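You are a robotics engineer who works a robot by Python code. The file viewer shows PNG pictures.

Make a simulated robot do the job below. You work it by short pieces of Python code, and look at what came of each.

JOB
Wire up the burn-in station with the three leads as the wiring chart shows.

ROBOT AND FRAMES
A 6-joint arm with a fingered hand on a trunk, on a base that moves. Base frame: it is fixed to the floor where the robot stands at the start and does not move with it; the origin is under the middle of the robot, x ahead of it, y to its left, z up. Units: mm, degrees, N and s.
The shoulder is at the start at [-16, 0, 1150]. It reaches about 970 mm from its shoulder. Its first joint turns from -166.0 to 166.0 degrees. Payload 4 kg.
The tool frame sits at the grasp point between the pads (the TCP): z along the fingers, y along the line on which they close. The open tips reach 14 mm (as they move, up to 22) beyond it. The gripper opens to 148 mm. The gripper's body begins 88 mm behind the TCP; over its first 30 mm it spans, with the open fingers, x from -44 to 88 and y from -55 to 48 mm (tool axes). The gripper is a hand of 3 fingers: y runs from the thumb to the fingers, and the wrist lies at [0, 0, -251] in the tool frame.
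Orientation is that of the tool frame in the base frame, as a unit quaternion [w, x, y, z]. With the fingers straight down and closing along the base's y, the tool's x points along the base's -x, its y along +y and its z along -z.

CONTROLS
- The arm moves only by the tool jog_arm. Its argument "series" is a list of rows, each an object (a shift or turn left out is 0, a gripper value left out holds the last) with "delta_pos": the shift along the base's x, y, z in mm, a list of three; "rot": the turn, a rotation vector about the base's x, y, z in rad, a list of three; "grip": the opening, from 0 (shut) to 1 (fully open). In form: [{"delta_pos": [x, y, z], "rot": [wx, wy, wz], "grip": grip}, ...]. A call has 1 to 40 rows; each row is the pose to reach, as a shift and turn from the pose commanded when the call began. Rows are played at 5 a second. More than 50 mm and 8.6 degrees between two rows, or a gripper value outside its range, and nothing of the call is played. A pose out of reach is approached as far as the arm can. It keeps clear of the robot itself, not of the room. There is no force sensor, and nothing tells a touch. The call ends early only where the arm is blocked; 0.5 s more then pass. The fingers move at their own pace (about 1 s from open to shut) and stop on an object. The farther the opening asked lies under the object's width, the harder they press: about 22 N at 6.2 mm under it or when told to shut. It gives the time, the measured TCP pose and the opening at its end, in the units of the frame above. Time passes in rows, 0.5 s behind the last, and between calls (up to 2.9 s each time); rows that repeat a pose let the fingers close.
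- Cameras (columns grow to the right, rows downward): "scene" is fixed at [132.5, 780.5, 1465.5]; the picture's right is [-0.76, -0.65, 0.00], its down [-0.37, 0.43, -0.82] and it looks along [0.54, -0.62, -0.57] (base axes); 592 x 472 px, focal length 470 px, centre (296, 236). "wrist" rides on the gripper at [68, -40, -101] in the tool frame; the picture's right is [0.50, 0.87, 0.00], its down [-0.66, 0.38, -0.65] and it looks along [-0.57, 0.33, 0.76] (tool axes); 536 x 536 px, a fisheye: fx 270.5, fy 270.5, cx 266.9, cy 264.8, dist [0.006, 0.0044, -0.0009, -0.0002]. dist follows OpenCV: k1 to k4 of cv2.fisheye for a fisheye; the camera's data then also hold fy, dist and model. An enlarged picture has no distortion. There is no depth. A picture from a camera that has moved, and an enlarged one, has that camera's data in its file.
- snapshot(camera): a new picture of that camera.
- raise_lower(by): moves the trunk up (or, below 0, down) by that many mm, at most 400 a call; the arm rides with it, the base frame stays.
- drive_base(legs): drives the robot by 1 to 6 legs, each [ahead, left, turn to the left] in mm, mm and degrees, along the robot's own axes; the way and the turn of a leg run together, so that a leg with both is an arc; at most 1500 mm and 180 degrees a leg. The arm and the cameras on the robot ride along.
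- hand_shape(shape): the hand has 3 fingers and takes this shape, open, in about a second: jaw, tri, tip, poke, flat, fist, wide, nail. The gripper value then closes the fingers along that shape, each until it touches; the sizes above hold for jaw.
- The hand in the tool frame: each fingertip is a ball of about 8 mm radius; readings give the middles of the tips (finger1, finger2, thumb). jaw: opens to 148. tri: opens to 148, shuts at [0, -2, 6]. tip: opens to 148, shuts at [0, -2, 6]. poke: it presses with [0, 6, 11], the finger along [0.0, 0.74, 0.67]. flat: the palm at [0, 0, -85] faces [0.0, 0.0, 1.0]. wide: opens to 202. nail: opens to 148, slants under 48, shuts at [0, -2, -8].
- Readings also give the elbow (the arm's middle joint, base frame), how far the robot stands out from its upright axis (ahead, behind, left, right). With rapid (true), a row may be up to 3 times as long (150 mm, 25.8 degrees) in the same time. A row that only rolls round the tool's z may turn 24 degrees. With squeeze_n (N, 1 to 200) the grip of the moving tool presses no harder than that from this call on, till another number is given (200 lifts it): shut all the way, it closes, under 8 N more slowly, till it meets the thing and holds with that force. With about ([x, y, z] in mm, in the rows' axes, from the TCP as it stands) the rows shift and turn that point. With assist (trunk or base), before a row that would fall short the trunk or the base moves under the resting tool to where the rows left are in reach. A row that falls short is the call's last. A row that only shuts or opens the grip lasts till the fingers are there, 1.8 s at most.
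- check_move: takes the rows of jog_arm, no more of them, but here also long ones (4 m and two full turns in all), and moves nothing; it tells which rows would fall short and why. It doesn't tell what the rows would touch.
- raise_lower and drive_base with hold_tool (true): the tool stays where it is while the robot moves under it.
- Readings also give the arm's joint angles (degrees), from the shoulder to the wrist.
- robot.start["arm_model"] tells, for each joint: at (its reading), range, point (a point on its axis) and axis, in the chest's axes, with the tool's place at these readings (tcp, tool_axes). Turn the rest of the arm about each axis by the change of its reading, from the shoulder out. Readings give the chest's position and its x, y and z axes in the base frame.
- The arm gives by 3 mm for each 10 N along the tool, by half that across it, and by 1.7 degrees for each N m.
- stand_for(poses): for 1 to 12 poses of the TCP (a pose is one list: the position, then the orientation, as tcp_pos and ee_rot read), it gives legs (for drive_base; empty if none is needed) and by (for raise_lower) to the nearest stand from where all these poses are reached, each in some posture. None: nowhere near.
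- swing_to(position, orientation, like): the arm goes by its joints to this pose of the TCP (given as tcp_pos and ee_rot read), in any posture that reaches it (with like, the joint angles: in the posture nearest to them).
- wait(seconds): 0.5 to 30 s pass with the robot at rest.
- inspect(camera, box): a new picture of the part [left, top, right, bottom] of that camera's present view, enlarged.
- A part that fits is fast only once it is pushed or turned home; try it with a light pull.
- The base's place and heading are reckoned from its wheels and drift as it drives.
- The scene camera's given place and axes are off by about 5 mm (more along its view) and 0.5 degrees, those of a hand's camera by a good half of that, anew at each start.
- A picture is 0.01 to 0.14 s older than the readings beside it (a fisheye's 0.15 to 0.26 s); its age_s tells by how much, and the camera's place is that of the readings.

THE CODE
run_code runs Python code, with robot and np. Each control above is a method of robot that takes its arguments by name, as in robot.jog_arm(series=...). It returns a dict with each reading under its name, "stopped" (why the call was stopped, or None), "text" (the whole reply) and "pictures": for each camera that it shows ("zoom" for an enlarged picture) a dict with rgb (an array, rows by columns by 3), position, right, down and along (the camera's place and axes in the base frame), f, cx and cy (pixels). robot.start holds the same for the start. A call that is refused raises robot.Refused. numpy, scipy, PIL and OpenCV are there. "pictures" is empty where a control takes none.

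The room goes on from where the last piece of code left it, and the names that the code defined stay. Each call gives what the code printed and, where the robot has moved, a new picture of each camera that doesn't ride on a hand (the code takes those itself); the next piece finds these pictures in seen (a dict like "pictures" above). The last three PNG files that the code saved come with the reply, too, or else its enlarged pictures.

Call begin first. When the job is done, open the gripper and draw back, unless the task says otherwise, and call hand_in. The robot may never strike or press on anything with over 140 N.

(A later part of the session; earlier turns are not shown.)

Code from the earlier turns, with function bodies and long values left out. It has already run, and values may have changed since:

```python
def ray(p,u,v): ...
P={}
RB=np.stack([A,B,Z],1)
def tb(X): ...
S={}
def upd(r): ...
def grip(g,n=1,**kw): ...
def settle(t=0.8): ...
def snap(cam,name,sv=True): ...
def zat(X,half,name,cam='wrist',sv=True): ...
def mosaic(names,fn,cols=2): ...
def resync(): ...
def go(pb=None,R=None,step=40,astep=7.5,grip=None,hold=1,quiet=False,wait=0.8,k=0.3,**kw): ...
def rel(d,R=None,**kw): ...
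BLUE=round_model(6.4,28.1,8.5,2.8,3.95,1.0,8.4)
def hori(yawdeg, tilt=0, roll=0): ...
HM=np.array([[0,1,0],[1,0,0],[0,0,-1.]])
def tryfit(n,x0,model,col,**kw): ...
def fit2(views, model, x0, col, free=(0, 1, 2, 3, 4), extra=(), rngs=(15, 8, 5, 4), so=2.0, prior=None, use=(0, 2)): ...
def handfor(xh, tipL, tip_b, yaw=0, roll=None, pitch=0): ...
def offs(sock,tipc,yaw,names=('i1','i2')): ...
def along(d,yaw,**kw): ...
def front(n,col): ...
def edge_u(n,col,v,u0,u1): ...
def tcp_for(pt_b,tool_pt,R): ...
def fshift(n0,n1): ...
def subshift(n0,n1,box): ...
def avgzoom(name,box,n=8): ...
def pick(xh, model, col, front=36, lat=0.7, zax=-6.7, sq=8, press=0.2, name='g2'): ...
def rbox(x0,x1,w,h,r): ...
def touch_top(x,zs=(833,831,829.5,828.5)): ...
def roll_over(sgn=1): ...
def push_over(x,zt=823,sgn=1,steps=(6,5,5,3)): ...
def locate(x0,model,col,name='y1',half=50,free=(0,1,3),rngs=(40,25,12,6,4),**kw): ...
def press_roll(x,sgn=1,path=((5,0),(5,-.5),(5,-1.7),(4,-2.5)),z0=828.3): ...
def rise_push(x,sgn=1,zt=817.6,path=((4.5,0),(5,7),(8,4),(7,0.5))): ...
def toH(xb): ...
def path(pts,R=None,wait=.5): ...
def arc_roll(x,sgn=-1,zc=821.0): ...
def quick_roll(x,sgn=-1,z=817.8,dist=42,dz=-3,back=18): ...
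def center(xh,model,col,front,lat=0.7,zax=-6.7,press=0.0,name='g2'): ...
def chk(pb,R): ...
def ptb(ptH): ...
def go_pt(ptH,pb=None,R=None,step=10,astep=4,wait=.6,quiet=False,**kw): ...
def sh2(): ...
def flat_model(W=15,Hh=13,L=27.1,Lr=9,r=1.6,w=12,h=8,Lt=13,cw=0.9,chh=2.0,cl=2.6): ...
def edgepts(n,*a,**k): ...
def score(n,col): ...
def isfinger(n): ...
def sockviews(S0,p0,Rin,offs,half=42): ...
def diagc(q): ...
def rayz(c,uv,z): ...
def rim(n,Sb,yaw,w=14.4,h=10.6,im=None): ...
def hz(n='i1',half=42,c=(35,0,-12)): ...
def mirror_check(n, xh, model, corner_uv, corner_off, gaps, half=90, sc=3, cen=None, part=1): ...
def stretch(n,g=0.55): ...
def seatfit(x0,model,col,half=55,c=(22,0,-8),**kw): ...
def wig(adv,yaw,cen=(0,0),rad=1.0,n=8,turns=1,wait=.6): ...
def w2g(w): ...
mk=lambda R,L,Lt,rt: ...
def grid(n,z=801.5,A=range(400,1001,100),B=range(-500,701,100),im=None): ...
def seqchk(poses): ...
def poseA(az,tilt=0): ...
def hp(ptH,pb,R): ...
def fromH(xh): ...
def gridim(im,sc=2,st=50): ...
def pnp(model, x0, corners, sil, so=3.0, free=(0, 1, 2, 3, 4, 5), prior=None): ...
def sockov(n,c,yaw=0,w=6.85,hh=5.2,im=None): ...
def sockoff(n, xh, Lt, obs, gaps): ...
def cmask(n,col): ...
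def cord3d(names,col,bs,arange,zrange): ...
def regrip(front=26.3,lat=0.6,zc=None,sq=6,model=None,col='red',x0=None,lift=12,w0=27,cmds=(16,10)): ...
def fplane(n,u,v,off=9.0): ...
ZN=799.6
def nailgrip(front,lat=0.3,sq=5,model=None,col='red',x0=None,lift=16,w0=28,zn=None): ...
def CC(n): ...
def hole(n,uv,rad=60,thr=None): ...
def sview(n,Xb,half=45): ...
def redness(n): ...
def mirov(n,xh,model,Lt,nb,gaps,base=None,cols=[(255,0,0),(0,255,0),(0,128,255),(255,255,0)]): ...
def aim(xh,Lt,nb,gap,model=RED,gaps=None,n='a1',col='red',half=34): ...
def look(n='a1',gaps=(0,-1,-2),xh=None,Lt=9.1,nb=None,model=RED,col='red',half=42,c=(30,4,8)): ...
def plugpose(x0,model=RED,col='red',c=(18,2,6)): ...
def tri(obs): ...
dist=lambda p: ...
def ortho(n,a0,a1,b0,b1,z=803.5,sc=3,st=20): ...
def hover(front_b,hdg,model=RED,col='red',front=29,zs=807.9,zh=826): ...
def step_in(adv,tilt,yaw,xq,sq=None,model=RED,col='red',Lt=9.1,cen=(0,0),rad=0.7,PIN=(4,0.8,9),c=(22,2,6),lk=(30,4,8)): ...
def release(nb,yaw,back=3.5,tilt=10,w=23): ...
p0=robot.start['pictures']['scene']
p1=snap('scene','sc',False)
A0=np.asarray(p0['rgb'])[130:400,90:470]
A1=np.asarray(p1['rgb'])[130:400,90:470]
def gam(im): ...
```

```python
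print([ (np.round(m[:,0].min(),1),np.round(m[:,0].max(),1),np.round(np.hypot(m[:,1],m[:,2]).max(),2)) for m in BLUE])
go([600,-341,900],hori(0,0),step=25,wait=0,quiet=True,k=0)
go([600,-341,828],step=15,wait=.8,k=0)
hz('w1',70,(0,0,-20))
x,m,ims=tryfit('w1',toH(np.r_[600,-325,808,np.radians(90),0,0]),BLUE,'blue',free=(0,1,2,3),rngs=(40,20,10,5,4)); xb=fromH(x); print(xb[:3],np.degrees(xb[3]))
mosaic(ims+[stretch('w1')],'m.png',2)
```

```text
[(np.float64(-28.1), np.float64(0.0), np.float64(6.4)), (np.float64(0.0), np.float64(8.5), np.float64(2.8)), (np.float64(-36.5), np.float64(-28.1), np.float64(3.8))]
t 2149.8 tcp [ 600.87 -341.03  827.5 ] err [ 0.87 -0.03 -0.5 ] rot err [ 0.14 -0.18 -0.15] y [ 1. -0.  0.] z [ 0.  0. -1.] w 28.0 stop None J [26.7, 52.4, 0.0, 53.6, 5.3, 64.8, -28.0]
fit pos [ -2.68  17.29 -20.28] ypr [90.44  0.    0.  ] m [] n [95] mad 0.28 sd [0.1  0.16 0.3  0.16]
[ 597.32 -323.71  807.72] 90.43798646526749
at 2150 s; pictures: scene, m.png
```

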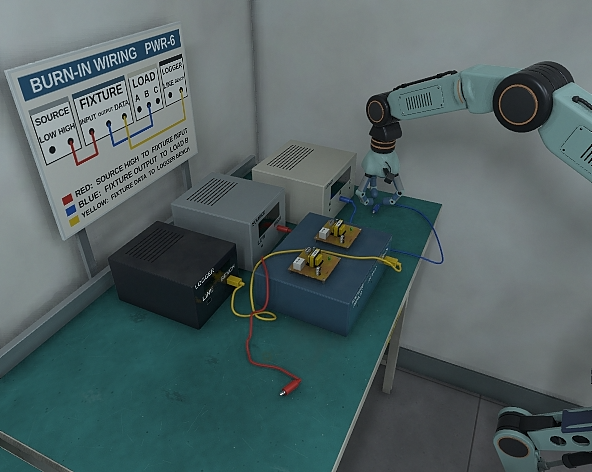

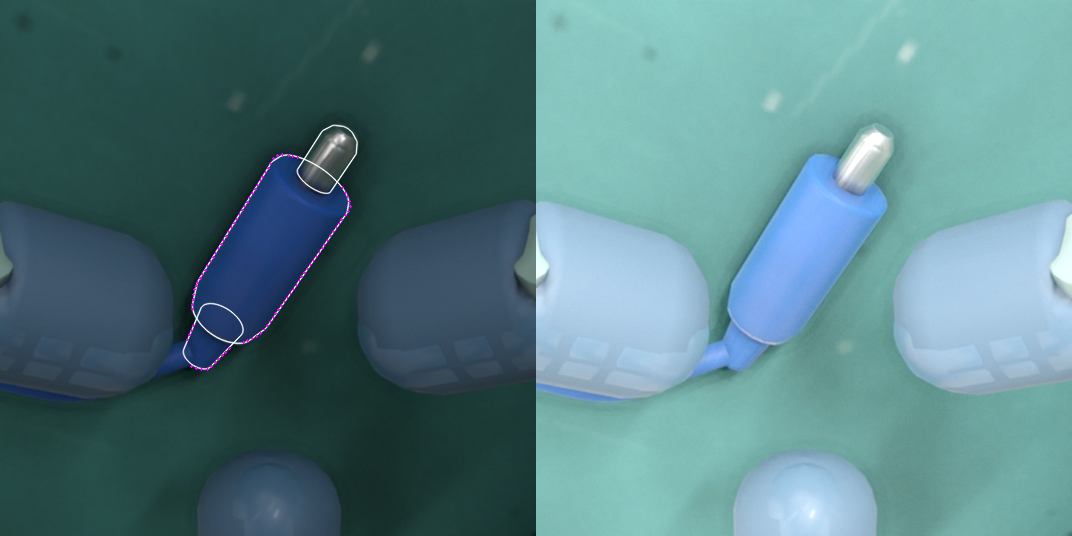

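```python
def across(xb,side):
    # side=+1: hand heading = plug heading+90 ; -1: heading-90
    hd=np.degrees(xb[3]); dv=np.array([np.cos(xb[3]),np.sin(xb[3]),0]); cen=xb[:3]-13.7*dv
    Rg=hori(hd+90*side); pg=cen+RB.T@Rg@HM@[4,0,0]; pg[2]=ZN
    go(np.r_[pg[:2],812],Rg,step=5,wait=0,quiet=True,k=0); go(pg,Rg,step=3,wait=.6,quiet=True,k=0); print(tb(S['p'])-tb(S['cp']))
    r=grip(0,2,squeeze_n=5); r=settle(.8); print(r['width'],r['fingertips']); hz('a1',70,(0,0,8))
    return hd+90*side
h0=across(xb,-1)
r=rel([0,0,5],step=5,wait=0,quiet=True)
RE=np.array([-4,-22,8.]); p0=ptb(RE); print(p0)
r=go_pt(RE,p0+[-35,10,0],hori(h0-25),step=5,astep=4,wait=0,quiet=True)
r=go_pt(RE,p0+[-55,25,0],hori(h0-90),step=5,astep=4,wait=.6); print(r['width'])
hz('a2',90,(0,0,8))
r=rel([0,0,-5],step=5,wait=.5,quiet=True)
grip(30/148,2); settle(.6)
r=rel([0,0,40],step=8,wait=0,quiet=True)
go([530,-385,960],hori(0,0),step=25,wait=1.0,quiet=True,k=0)
zat([520,-310,805],150,'w1','wrist',False)
mosaic([ortho('w1',400,660,-440,-180,sc=2.6),stretch('a2')],'m.png',2)
```

```text
[-0.52  0.08 -0.9 ]
14.2 [[10.7, 6.4, -9.2], [-11.4, 7.0, -9.1], [0.1, -15.0, -9.3]]
[ 597.59 -359.41  812.6 ]
t 2161.7 tcp [ 565.37 -337.51  804.5 ] err [ 0.75  0.73 -0.1 ] rot err [-0.11  0.02  0.11] y [ 0.01 -1.    0.  ] z [-0. -0. -1.] w 13.8 stop None J [27.6, 48.0, 0.0, 67.0, 5.8, 55.8, 59.4]
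13.8
at 2170 s; pictures: scene, m.png
```

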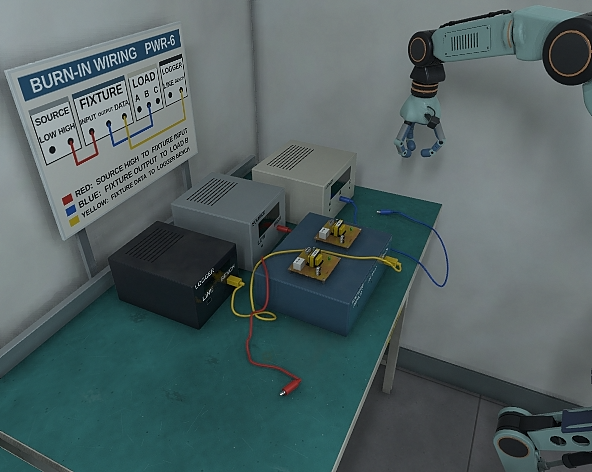

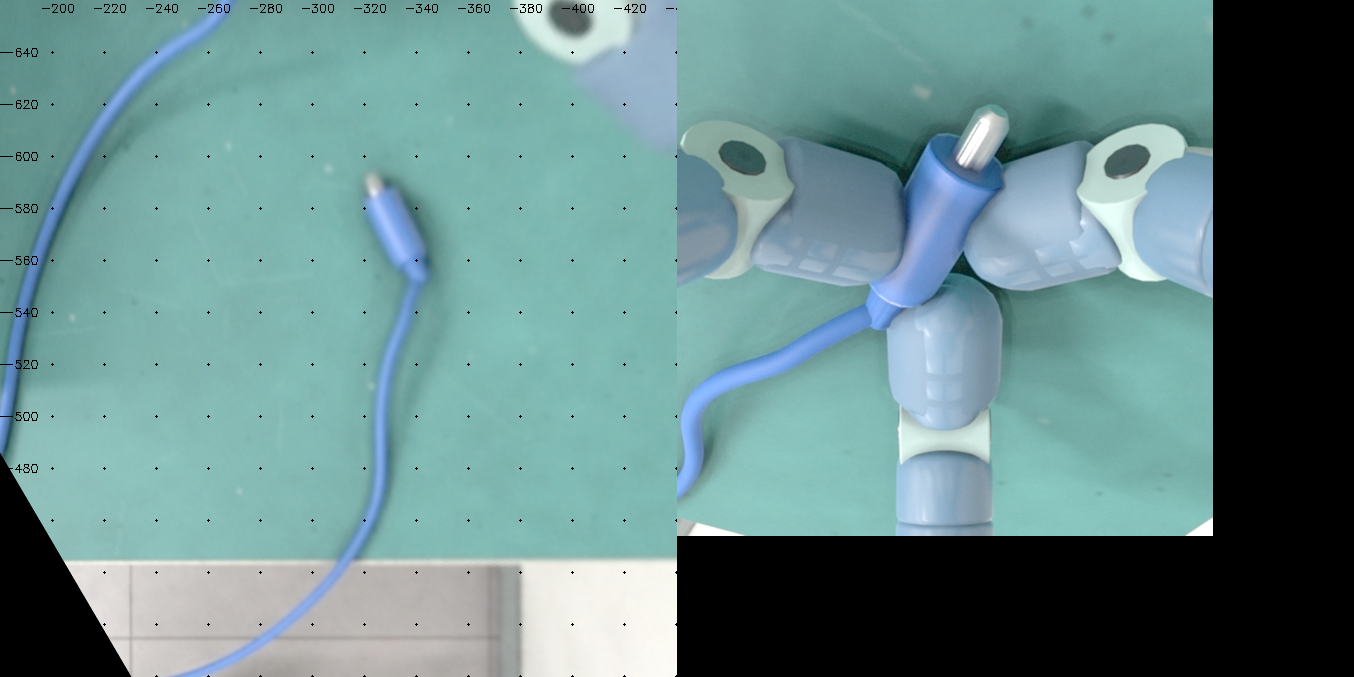

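```python
xb=hover([585,-326],25,model=BLUE,col='blue',front=31.5)
nailgrip(31.5,x0=list(toH(xb)),model=BLUE,col='blue')
hz('i1',50,(20,0,6)); x,m,ims=tryfit('i1',[31.5,0.4,7.2,0,0,0],BLUE,'blue',free=(0,1,2,3,4))
```

```text
fit pos [ 29.14   1.34 -17.6 ] ypr [1.87 0.   0.  ] m [] n [62] mad 0.08 sd [0.18 0.39 0.56 0.32]
[ 582.42 -326.05  808.4 ] 26.87108370758182
fit pos [32.23 -0.1   5.84] ypr [0.22 0.   0.  ] m [] n [135] mad 0.45 sd [0.1  0.11 0.15 0.13]
t 2179.6 tcp [ 555.3  -340.35  800.  ] err [-0.05  0.35  0.4 ] rot err [0.16 0.02 0.25] y [0.89 0.46 0.  ] z [-0.  0. -1.] w 27.7 stop None J [28.2, 47.5, 0.0, 69.0, 6.1, 54.7, -58.2]
fit pos [31.02 -0.31  7.94] ypr [-0.29  0.    0.  ] m [] n [129] mad 0.37 sd [0.11 0.12 0.15 0.12]
2.8 [[12.9, 9.0, -7.7], [-13.5, 7.5, -8.0], [0.7, -3.7, -7.6]] [ 554.82 -340.94  800.  ]
1.4 [[11.1, 8.8, -8.7], [-11.4, 6.1, -8.8], [-0.3, -3.9, -7.8]]
1.4 [[11.1, 8.8, -8.7], [-11.4, 6.1, -8.8], [-0.3, -3.9, -7.8]]
fit pos [56.4   4.95 -0.14] ypr [21.53 -2.71  0.  ] m [] n [8] mad 0.42 sd [ 12.    36.14  36.18 130.78 132.64]
at 2186 s; pictures: scene, m.png
```

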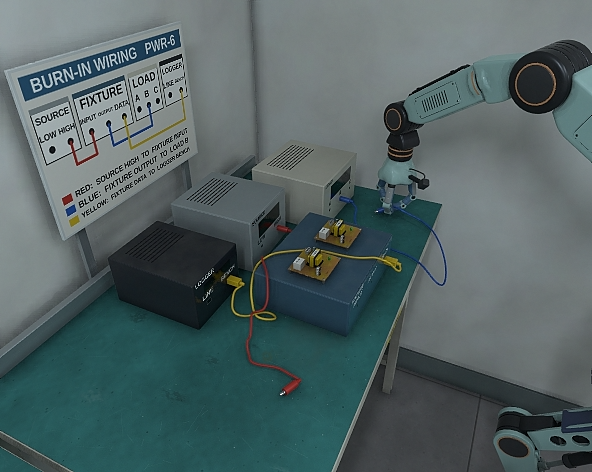

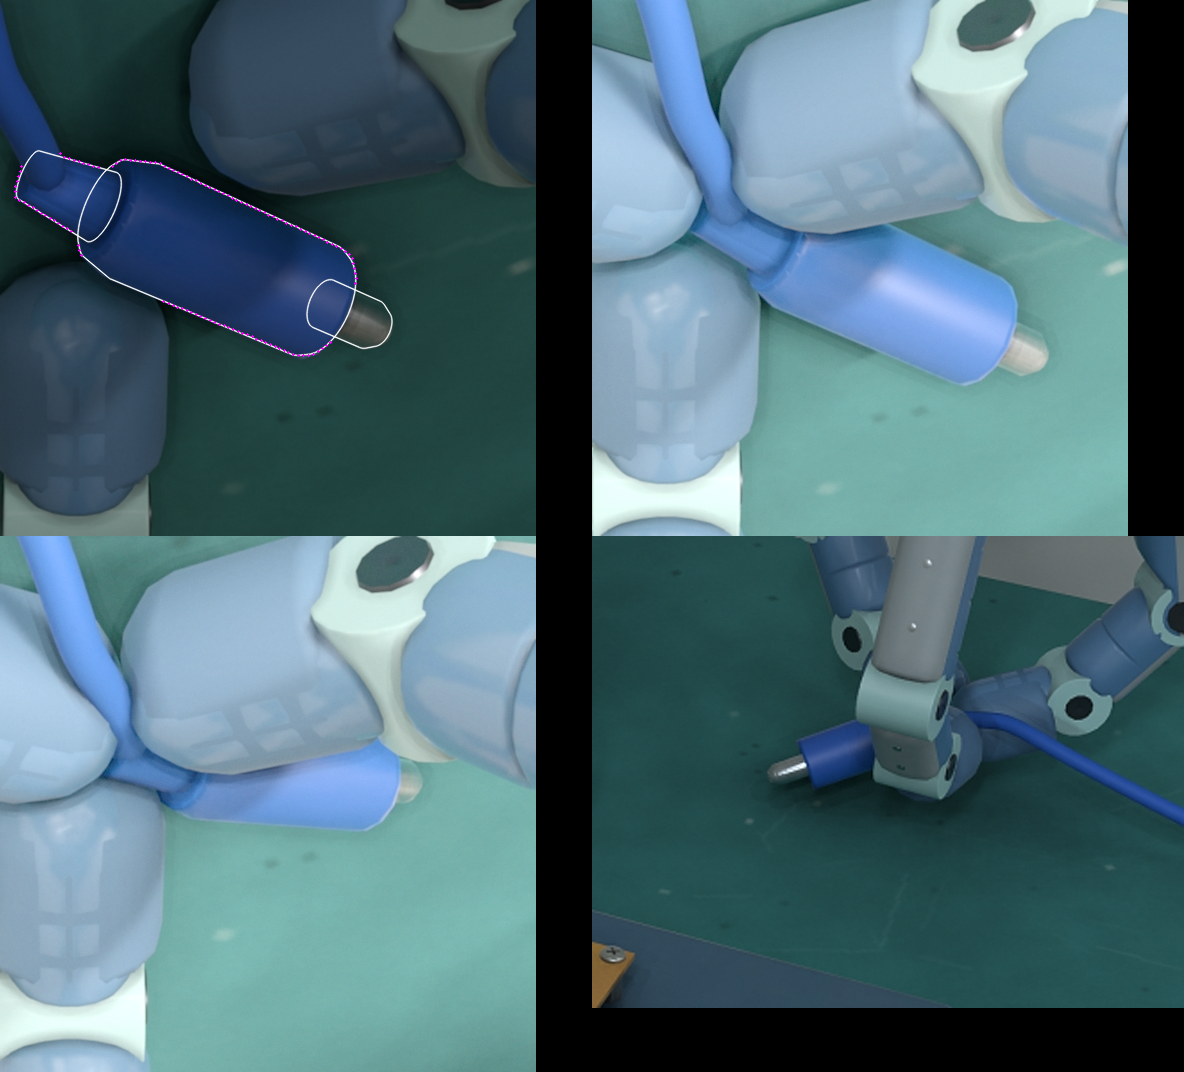

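```python
p=tb(S['cp']); go([p[0],p[1],ZN+0.5],step=3,wait=.5,quiet=True,k=0)
grip(14/148,2); settle(.5); grip(28/148,2); settle(1.0)
hz('g2',65,(18,0,6)); x,m,ims=tryfit('g2',[37,0,7.5,0,0,0],BLUE,'blue',free=(0,1,2,3),rngs=(40,20,10,5,4))
mosaic(ims+[stretch('g2')],'m.png',2)
```

```text
fit pos [39.2   2.92  7.46] ypr [6.36 0.   0.  ] m [] n [110] mad 0.57 sd [0.17 0.16 0.22 0.18]
at 2192 s; pictures: scene, m.png
```

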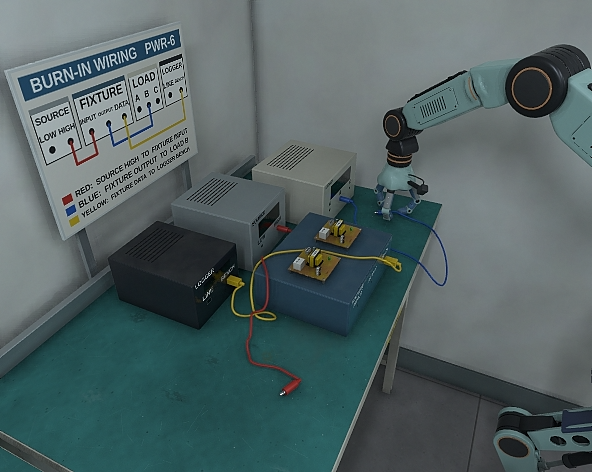

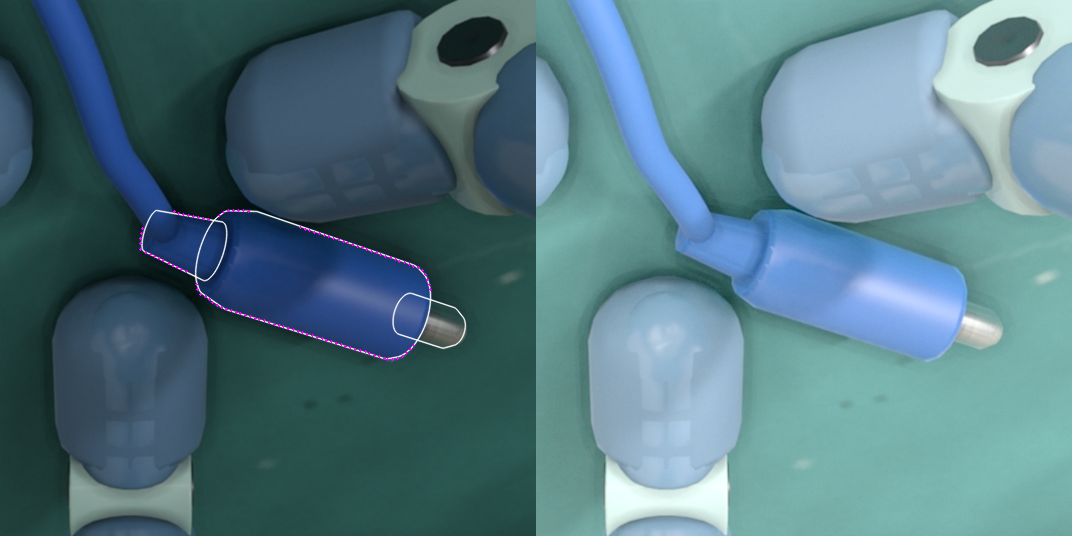

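```python
nailgrip(27.5,x0=list(x),model=BLUE,col='blue')
hz('i1',50,(20,0,6)); x,m,ims=tryfit('i1',[29,0.4,7.2,0,0,0],BLUE,'blue',free=(0,1,2,3,4))
```

```text
fit pos [39.05  3.04  7.45] ypr [6.35 0.   0.  ] m [] n [133] mad 0.53 sd [0.13 0.12 0.17 0.14]
t 2196.0 tcp [ 565.8  -335.66  800.2 ] err [-0.15 -0.06  0.6 ] rot err [ 0.07  0.09 -0.03] y [ 0.83  0.55 -0.  ] z [-0.  0. -1.] w 28.0 stop None J [27.4, 48.7, 0.0, 66.4, 5.9, 56.1, -63.3]
fit pos [27.38  0.71  7.7 ] ypr [0.15 0.   0.  ] m [] n [121] mad 0.44 sd [0.11 0.13 0.16 0.13]
3.0 [[11.4, 7.6, -8.9], [-10.8, 6.5, -9.9], [-0.1, -2.9, -8.8]] [ 565.63 -335.51  799.3 ]
1.0 [[12.2, 8.5, -7.8], [-11.7, 5.8, -9.0], [-0.1, -3.7, -7.3]]
0.7 [[12.2, 8.5, -7.8], [-11.7, 5.8, -9.0], [-0.1, -3.7, -7.3]]
fit pos [45.3   9.41 19.87] ypr [ 5.68 -9.45  0.  ] m [] n [12] mad 1.03 sd [ 5.35  2.7   4.19 24.08 23.03]
at 2203 s; pictures: scene, m.png
```

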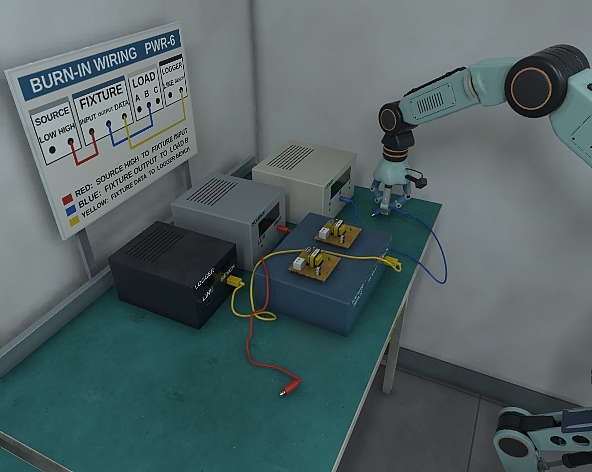

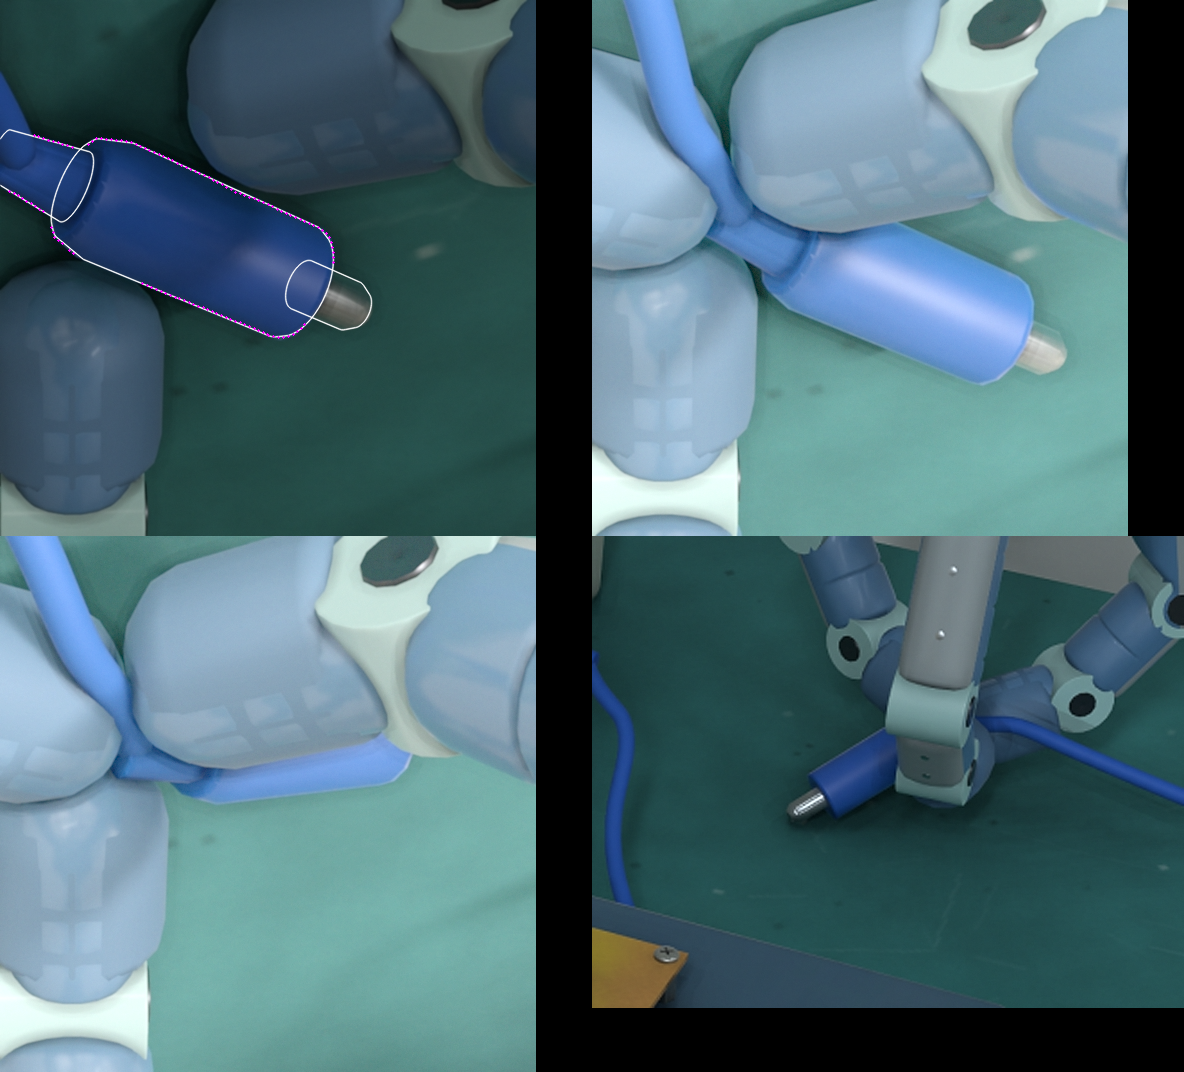

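```python
p=tb(S['cp']); go([p[0],p[1],ZN+4],step=3,wait=0,quiet=True,k=0)
print(chk([642,-368,ZN],hori(-7)))
r=go([600,-360,ZN+4],hori(5),step=4,astep=3,wait=0,quiet=True,k=0)
r=go([622,-368,ZN+2],hori(-7),step=3,astep=3,wait=.5,k=0)
r=go([622,-368,ZN+0.5],step=3,wait=.5,quiet=True,k=0)
grip(14/148,2); settle(.5); grip(28/148,2); settle(1.0)
hz('g2',75,(30,0,6)); x,m,ims=tryfit('g2',[39,0,7.5,0,0,0],BLUE,'blue',free=(0,1,2,3),rngs=(40,20,10,5,4)); print(fromH(x))
snap('wrist','wr',False)
mosaic(ims+[stretch('g2'),stretch('wr')],'m.png',3)
```

```text
every row is in reach
fingertips at the last pose, as now bent (base frame): [[725.0, -163.0, 807.0], [727.0, -186.0, 808.0], [716.0, -177.0, 807.0]]
t 2208.6 tcp [ 621.76 -368.35  801.2 ] err [-0.24 -0.35 -0.4 ] rot err [ 0.06 -0.1   0.08] y [ 0.99 -0.12  0.  ] z [ 0.  0. -1.] w 1.1 stop None J [27.7, 63.2, 0.0, 36.0, 5.1, 71.9, -21.6]
fit pos [39.95  4.72  6.7 ] ypr [9.73 0.   0.  ] m [] n [88] mad 0.56 sd [0.23 0.22 0.29 0.25]
[ 662.23 -368.18  806.8     0.05    0.      0.  ]
at 2214 s; pictures: scene, m.png
```

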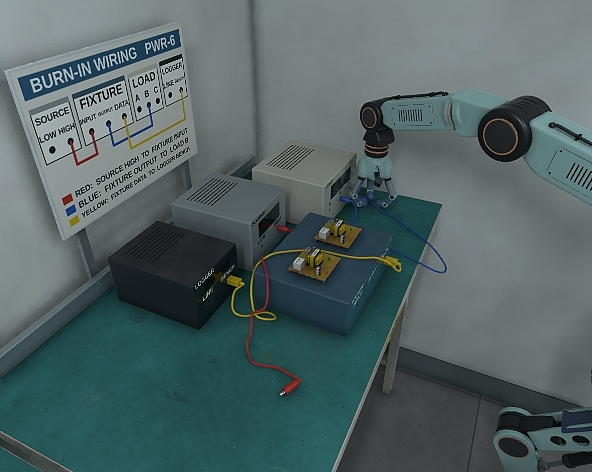

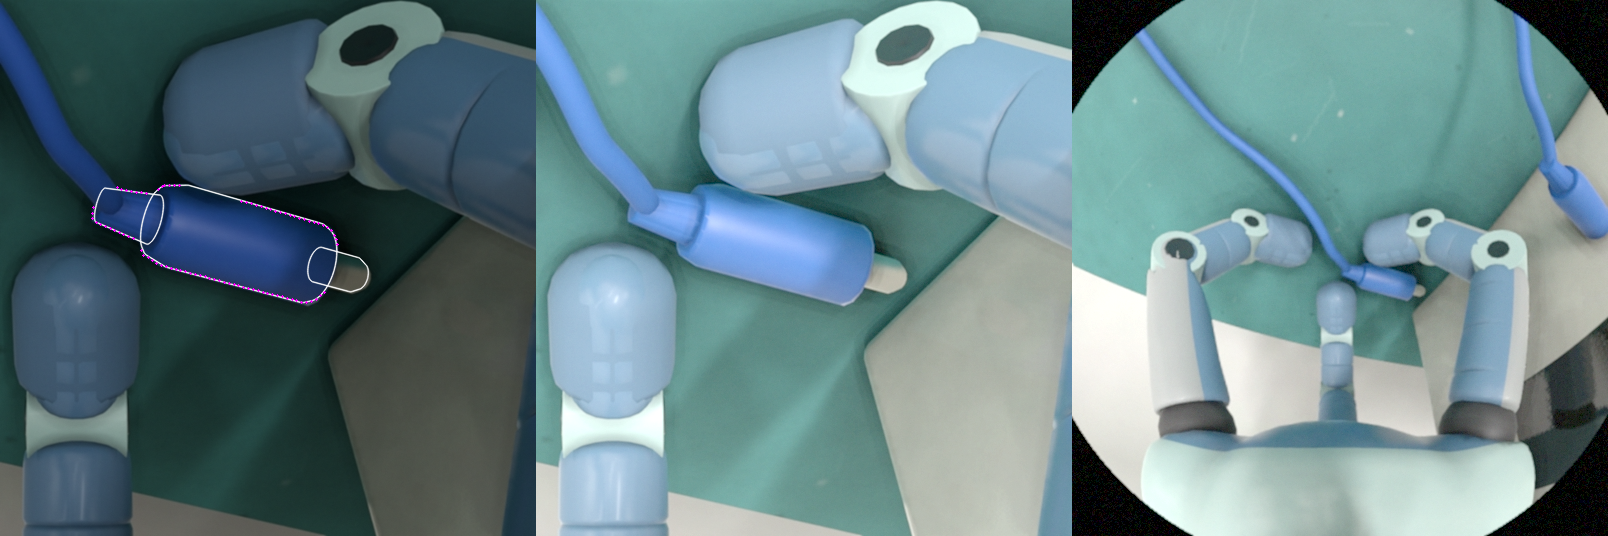

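```python
P['g2']['cR']=S['cR'].copy(); c=CC('g2'); W=[]
for uv in [(335,341),(400,277),(462,214)]:
    o,d=ray(c,*uv); W.append(o+d*(800.4-o[2])/d[2]); print(W[-1])
W=np.array(W); k=np.polyfit(W[:,1],W[:,0],1); print('wall a at b=-368:',np.polyval(k,-368),'normal heading',-np.degrees(np.arctan(k[0])))
```

```text
[ 681.18 -389.03  800.4 ]
[ 681.84 -370.42  800.4 ]
[ 682.11 -354.58  800.4 ]
wall a at b=-368: 681.7986672177493 normal heading -1.566707520483883
at 2214 s; pictures: none, as the robot has not moved
```

```python
grip(23/148,2)
r=go([636,-368.5,ZN+1.5],hori(-4),step=2,astep=2,wait=0,quiet=True,k=0)
r=go([643.8,-368.5,ZN+0.3],hori(-4),step=1.5,wait=.6,k=0)
hz('g2',60,(22,0,6)); ims=[stretch('g2')]
r=grip(0,2,squeeze_n=5); r=settle(.8); print(r['width'],r['fingertips'],tb(S['p'])-tb(S['cp']))
hz('g2',60,(22,0,6)); ims.append(stretch('g2')); x,m,_=tryfit('g2',[29,0,7.5,0,0,0],BLUE,'blue',free=(0,1,2,3))
r=rel([-8,0,3],step=4,wait=0,quiet=True); r=rel([-4,0,14],step=7,wait=2.5,quiet=True); print(r['width'],r['fingertips'])
hz('i1',60,(22,0,6)); ims.append(stretch('i1')); x,m,_=tryfit('i1',[29,0,7.5,0,0,0],BLUE,'blue',free=(0,1,2,3,4))
mosaic(ims,'m.png',3)
```

```text
t 2219.2 tcp [ 642.66 -368.    800.6 ] err [-1.14  0.5   0.7 ] rot err [ 0.56 -1.   -0.23] y [ 1.   -0.07  0.02] z [ 0.02  0.01 -1.  ] w 23.3 stop None J [27.4, 75.2, 0.0, 11.2, 5.6, 83.8, -22.9]
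2.5 [[11.1, 5.3, -8.9], [-11.2, 4.5, -9.9], [-0.5, -5.7, -8.5]] [-4.23 -0.48  0.9 ]
fit pos [37.86 -1.07  5.68] ypr [0.72 0.   0.  ] m [] n [56] mad 0.23 sd [0.42 0.34 0.46 0.25]
2.5 [[10.7, 5.5, -9.0], [-9.7, 5.8, -9.0], [-0.6, -4.5, -7.3]]
fit pos [41.77  0.58  1.62] ypr [10.11 -4.11  0.  ] m [] n [45] mad 0.31 sd [0.51 0.4  0.56 3.11 3.56]
at 2226 s; pictures: scene, m.png
```

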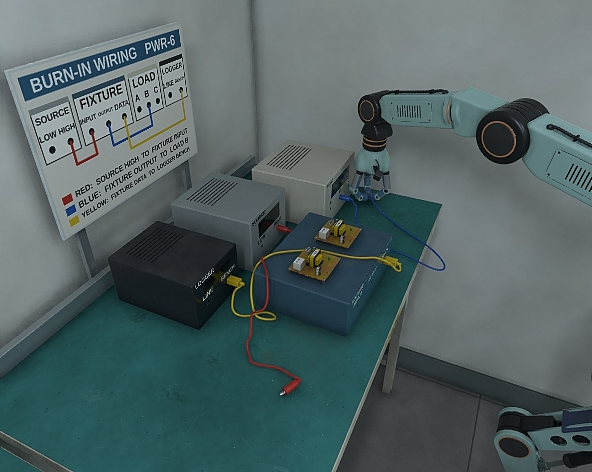

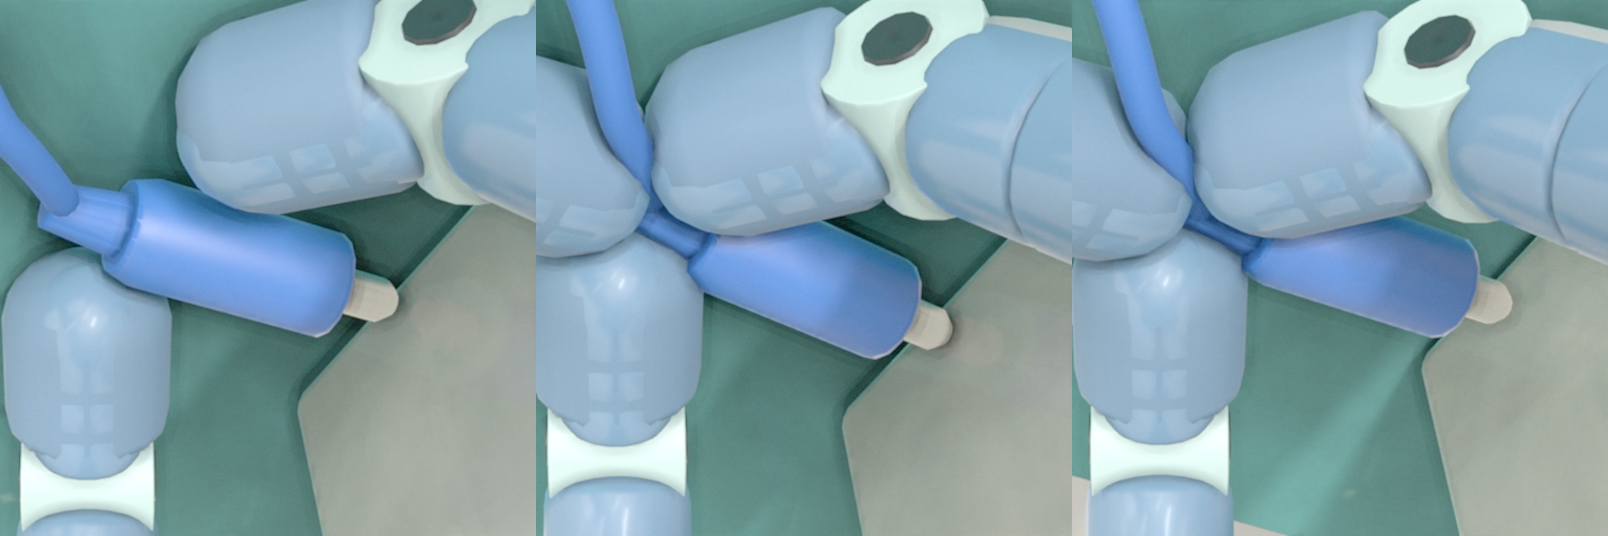

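```python
r=upd(robot.drive_base(legs=[[60,0,0]],hold_tool=True)); print(r['text'][-400:]); resync(); print(tb(S['p']))
r=go([632,-367,ZN+0.6],hori(-3),step=3,wait=.5,k=0)
grip(14/148,2); settle(.5); grip(24/148,2); settle(1.0)
hz('g2',65,(28,0,6)); x,m,ims=tryfit('g2',[39,0,7.5,0,0,0],BLUE,'blue',free=(0,1,2,3),rngs=(40,20,10,5,4)); print(fromH(x))
mosaic(ims+[stretch('g2')],'m.png',2)
```

```text
[[10.7, 5.5, -9.0], [-9.7, 5.8, -9.0], [-0.6, -4.5, -7.3]]
joint angles: [30.0, 50.6, 0.0, 60.3, 6.1, 60.3, -28.2]
elbow: [399.6, -96.8, 1207.9]
trunk travel left (down, up): [-201.0, 116.0]
robot x, y, heading: [98.7, -18.8, 16.5]
stands out: [595.0, 309.0, 344.0, 388.0]
chest position: [33.2, -40.0, 1055.0]
chest axes: [[0.9436, 0.2789, -0.1784], [-0.2835, 0.959, 0.0], [0.1711, 0.0506, 0.9839]]
[ 630.18 -366.19  816.8 ]
t 2230.0 tcp [ 631.39 -367.05  799.4 ] err [-0.61 -0.05 -0.8 ] rot err [ 0.16 -0.03  0.07] y [ 1.   -0.05  0.  ] z [ 0.  0. -1.] w 2.5 stop None J [29.8, 52.4, 0.0, 59.5, 6.1, 59.3, -29.2]
fit pos [39.23  3.59  7.16] ypr [6.71 0.   0.  ] m [] n [100] mad 0.53 sd [0.19 0.18 0.24 0.2 ]
[ 671.36 -365.47  807.36    0.06    0.      0.  ]
at 2233 s; pictures: scene, m.png
```

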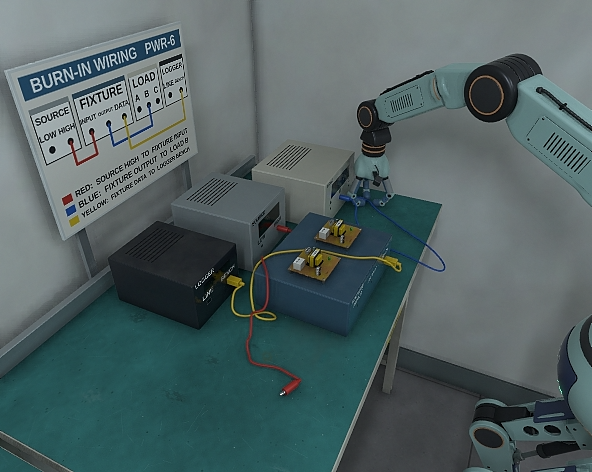

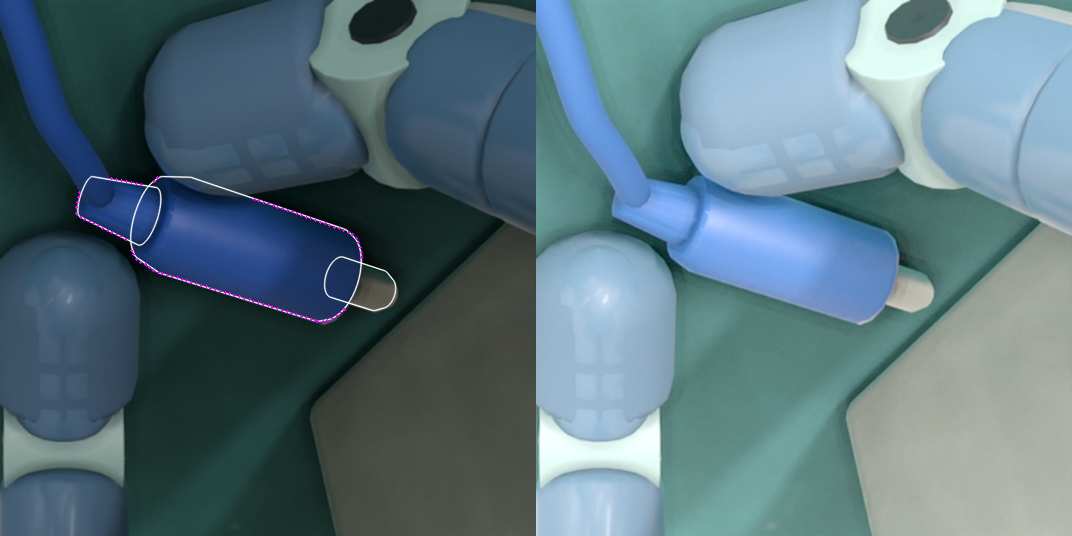

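```python
grip(19/148,2); ims=[]
for a in [638,644,648,651,654,657]:
    r=go([a,-366,ZN+0.8],hori(-3),step=2,wait=.6,quiet=True,k=0); e=tb(S['p'])-tb(S['cp'])
    hz('g2',60,(24,0,6)); x,m,im=tryfit('g2',[x[0]-2,x[1],7.3,x[3],0,0],BLUE,'blue',free=(0,1,2,3),rngs=(40,20,10,5,4)); print(a,e.round(1),r['fingertips'][2],'front a',round(fromH(x)[0],1)); ims.append(stretch('g2'))
    if x[0]<29.5 or e[0]<-2.5: break
mosaic(ims,'m.png',3)
```

```text
fit pos [33.44  2.44  6.94] ypr [6.64 0.   0.  ] m [] n [76] mad 0.22 sd [0.17 0.18 0.21 0.18]
638 [-2.3 -0.2 -0.5] [0.2, -17.6, -7.6] front a 671.5
fit pos [30.44  2.62  7.25] ypr [6.46 0.   0.  ] m [] n [77] mad 0.16 sd [0.15 0.17 0.2  0.17]
644 [-1.6 -1.3 -0.2] [0.1, -18.3, -8.3] front a 674.5
fit pos [29.55  2.59  6.92] ypr [7.06 0.   0.  ] m [] n [71] mad 0.13 sd [0.17 0.19 0.22 0.18]
648 [-4.7 -0.7 -1. ] [-0.5, -17.0, -8.1] front a 677.6
at 2239 s; pictures: scene, m.png
```

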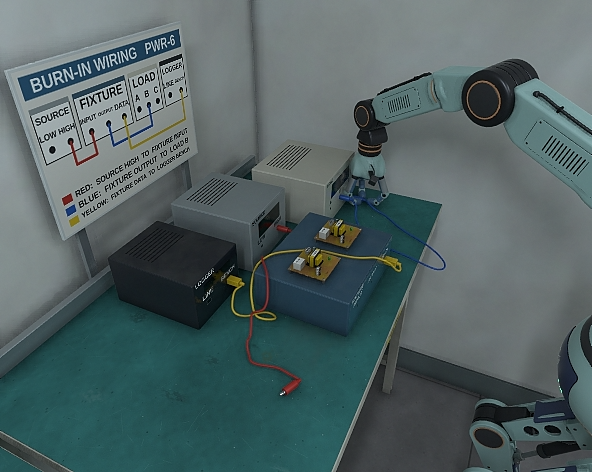

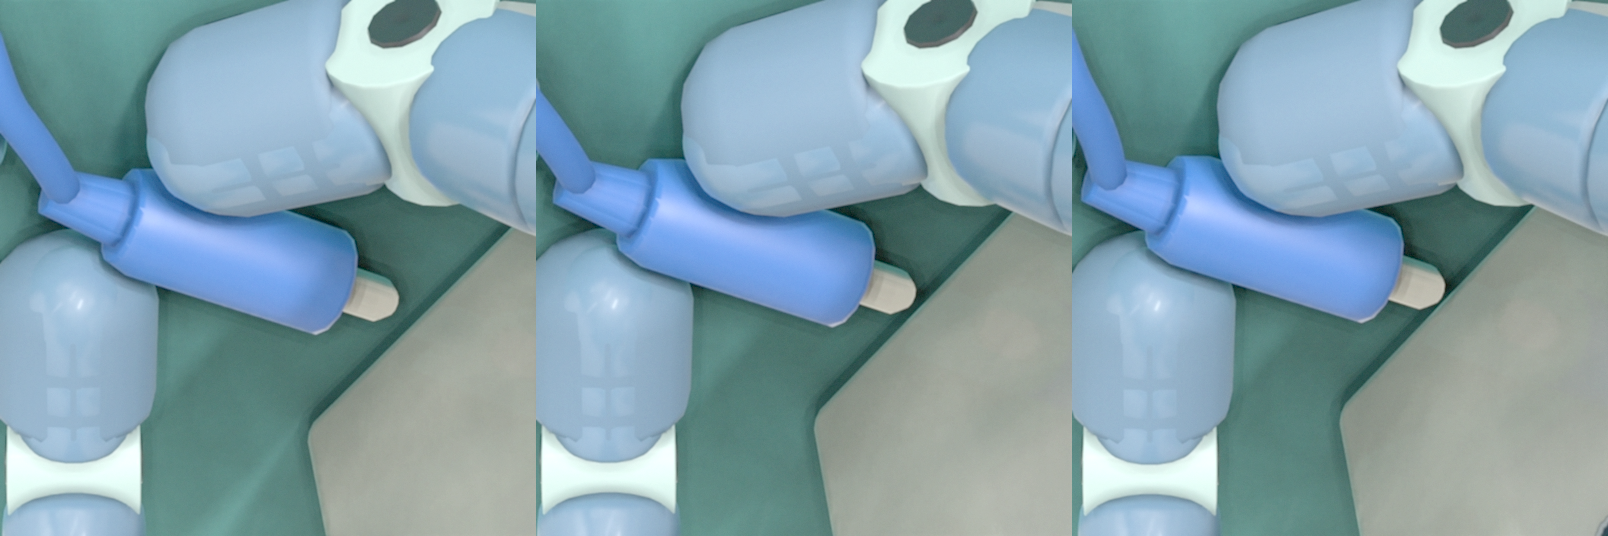

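```python
r=go([640,-366,ZN+2.2],hori(-3,5),step=2,astep=2,wait=.6,quiet=True,k=0); print(tb(S['p'])-tb(S['cp'])); ims=[]
for a in [645,648,650,652]:
    r=go([a,-366.5,ZN+1.6],step=2,wait=.6,quiet=True,k=0); e=tb(S['p'])-tb(S['cp'])
    hz('g2',60,(24,0,6)); x,m,im=tryfit('g2',[x[0],x[1],4,x[3],0.087,0],BLUE,'blue',free=(0,1,2,3),rngs=(40,20,10,5,4)); print(a,e.round(1),r['fingertips'][2],'front a',round(fromH(x)[0],1)); ims.append(stretch('g2'))
    if x[0]<28 or e[0]<-2.8: break
mosaic(ims,'m.png',2)
```

```text
[-1.47  0.64 -0.9 ]
fit pos [31.49  2.01  3.21] ypr [4.68 4.98 0.  ] m [] n [68] mad 0.14 sd [0.16 0.19 0.23 0.19]
645 [-1.4  0.2 -0.2] [0.7, -17.1, -7.3] front a 676.1
fit pos [29.29  1.69  3.35] ypr [3.92 4.98 0.  ] m [] n [72] mad 0.16 sd [0.14 0.17 0.21 0.17]
648 [-0.4 -0.3  0.2] [0.4, -18.7, -8.5] front a 676.9
fit pos [29.67  1.53  3.36] ypr [3.55 4.98 0.  ] m [] n [72] mad 0.16 sd [0.13 0.17 0.2  0.18]
650 [-1.9 -0.3  0.7] [0.1, -17.2, -7.8] front a 679.3
fit pos [28.81  1.17  3.09] ypr [3.46 4.98 0.  ] m [] n [64] mad 0.16 sd [0.16 0.2  0.23 0.19]
652 [-3.7 -0.5  0.9] [0.3, -17.7, -7.8] front a 680.5
at 2247 s; pictures: scene, m.png
```

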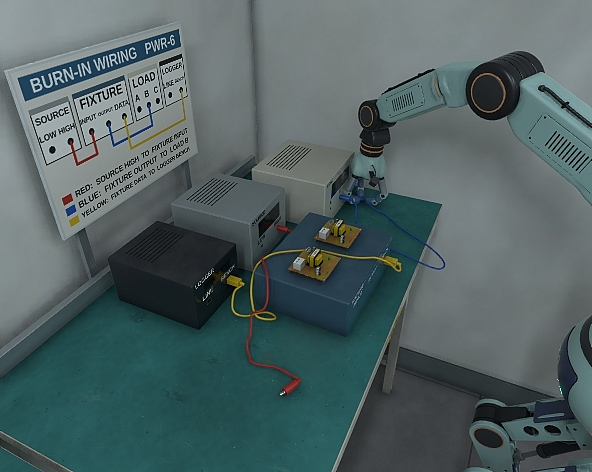

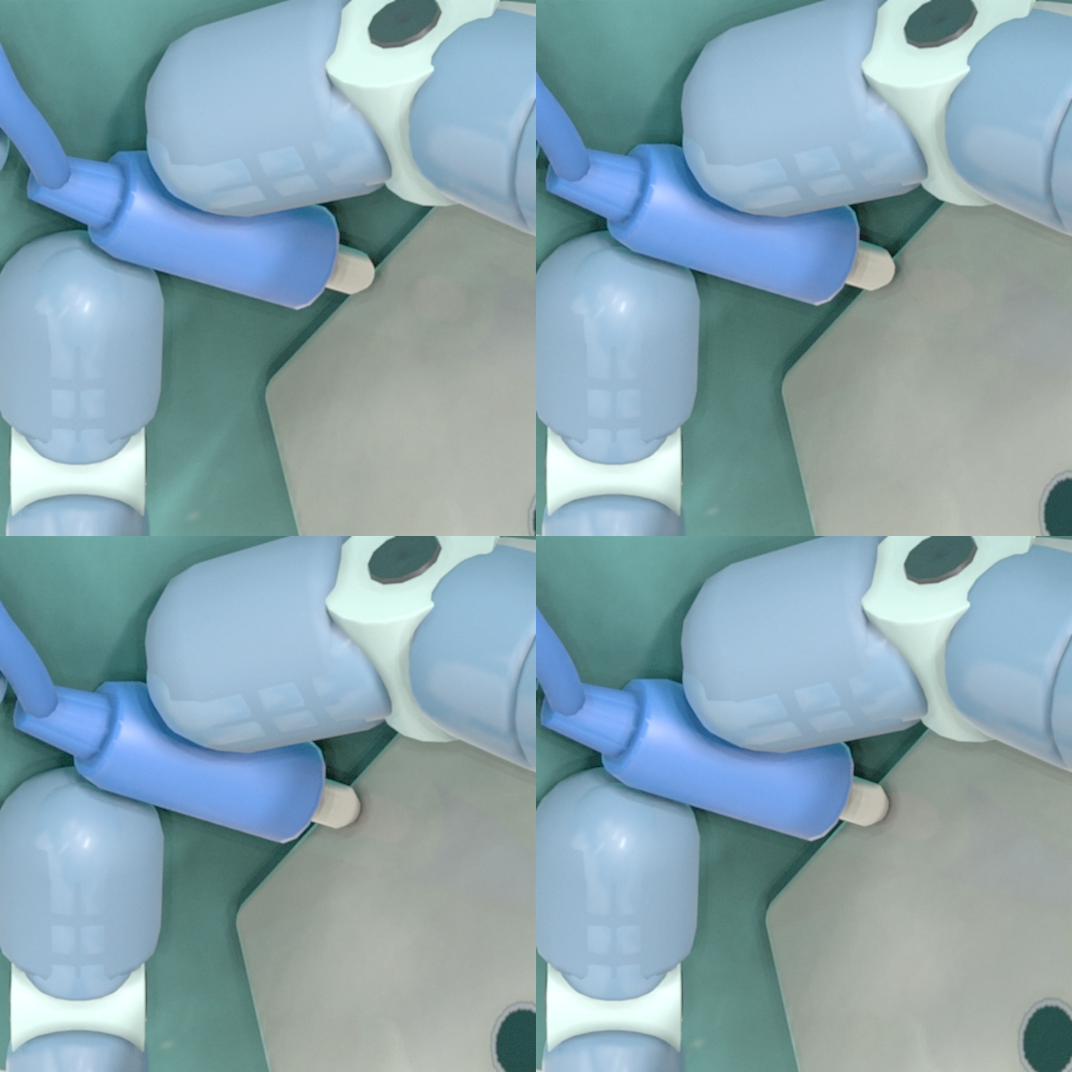

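```python
r=go([650.5,-366.3,ZN+1.2],step=2,wait=0,quiet=True,k=0)
r=grip(0,2,squeeze_n=5); r=settle(.8); print(r['width'],r['fingertips'],tb(S['p'])-tb(S['cp']))
hz('g2',60,(22,0,6)); ims=[stretch('g2')]; x,m,_=tryfit('g2',[29,0.5,3.5,0,0.087,0],BLUE,'blue',free=(0,1,2,3))
r=rel([-4,0,4],step=4,wait=0,quiet=True); r=rel([-10,0,14],step=7,wait=2.5,quiet=True); print(r['width'],r['fingertips'])
hz('i1',60,(22,0,6)); ims.append(stretch('i1')); x,m,_=tryfit('i1',x,BLUE,'blue',free=(0,1,2,3,4))
mosaic(ims,'m.png',2)
```

```text
11.1 [[12.0, 6.1, -9.0], [-13.0, 6.4, -8.5], [1.1, -13.4, -7.2]] [-0.96 -0.55 -0.3 ]
fit pos [29.73  0.89  3.18] ypr [3.67 4.98 0.  ] m [] n [41] mad 0.23 sd [0.26 0.27 0.35 0.32]
11.1 [[12.0, 6.1, -9.0], [-12.8, 6.9, -7.8], [-0.6, -12.5, -9.7]]
fit pos [31.15 -0.02  1.09] ypr [5.65 3.84 0.  ] m [] n [45] mad 0.33 sd [0.53 0.37 0.49 2.05 2.4 ]
at 2254 s; pictures: scene, m.png
```

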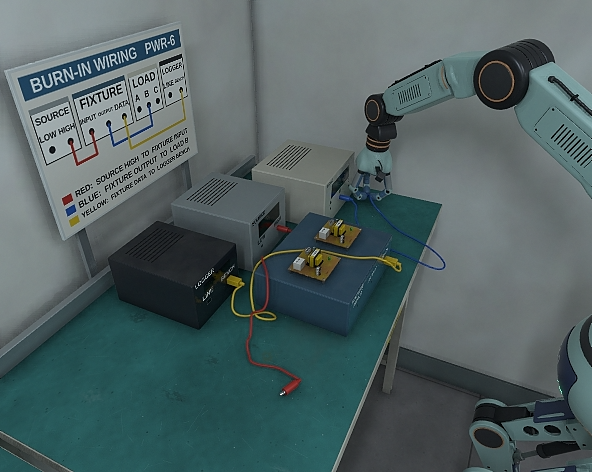

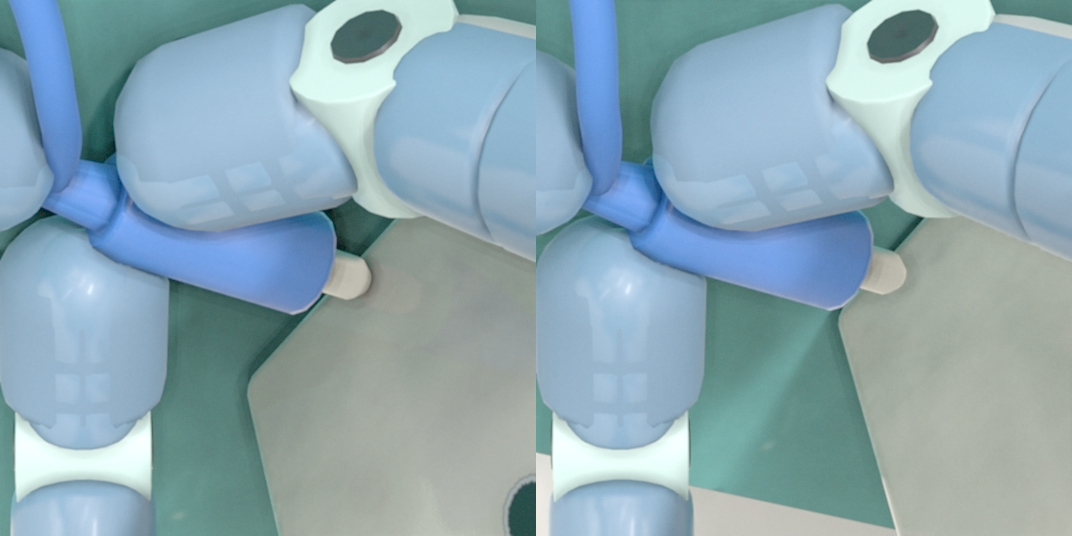

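```python
xhB=np.array([29.7,0.9,3.2,np.radians(3.7),np.radians(5),0]); ims=[]
r=go([590,-350,880],hori(-3,5),step=8,wait=0,quiet=True,k=0)
r=upd(robot.drive_base(legs=[[-60,0,0]])); resync(); print(tb(S['p']),r['width'])
for p in [[490,-260,920],[452,-140,930],[452,-5,925]]:
    r=go(p,hori(-2,5),step=10,astep=3,wait=.6,quiet=True,k=0); print(tb(S['p'])-tb(S['cp']),r['width'])
    zat([450,-150,830],130,'s1','scene',False); ims.append(stretch('s1'))
hz('i1',60,(22,0,6)); ims.append(stretch('i1'))
mosaic(ims,'m.png',2)
```

```text
[ 528.28 -351.12  880.  ] 11.1
[-0.2   1.79 -0.9 ] 11.1
[-0.05  0.11 -1.3 ] 11.1
[ 0.71  1.27 -1.9 ] 11.1
at 2268 s; pictures: scene, m.png
```

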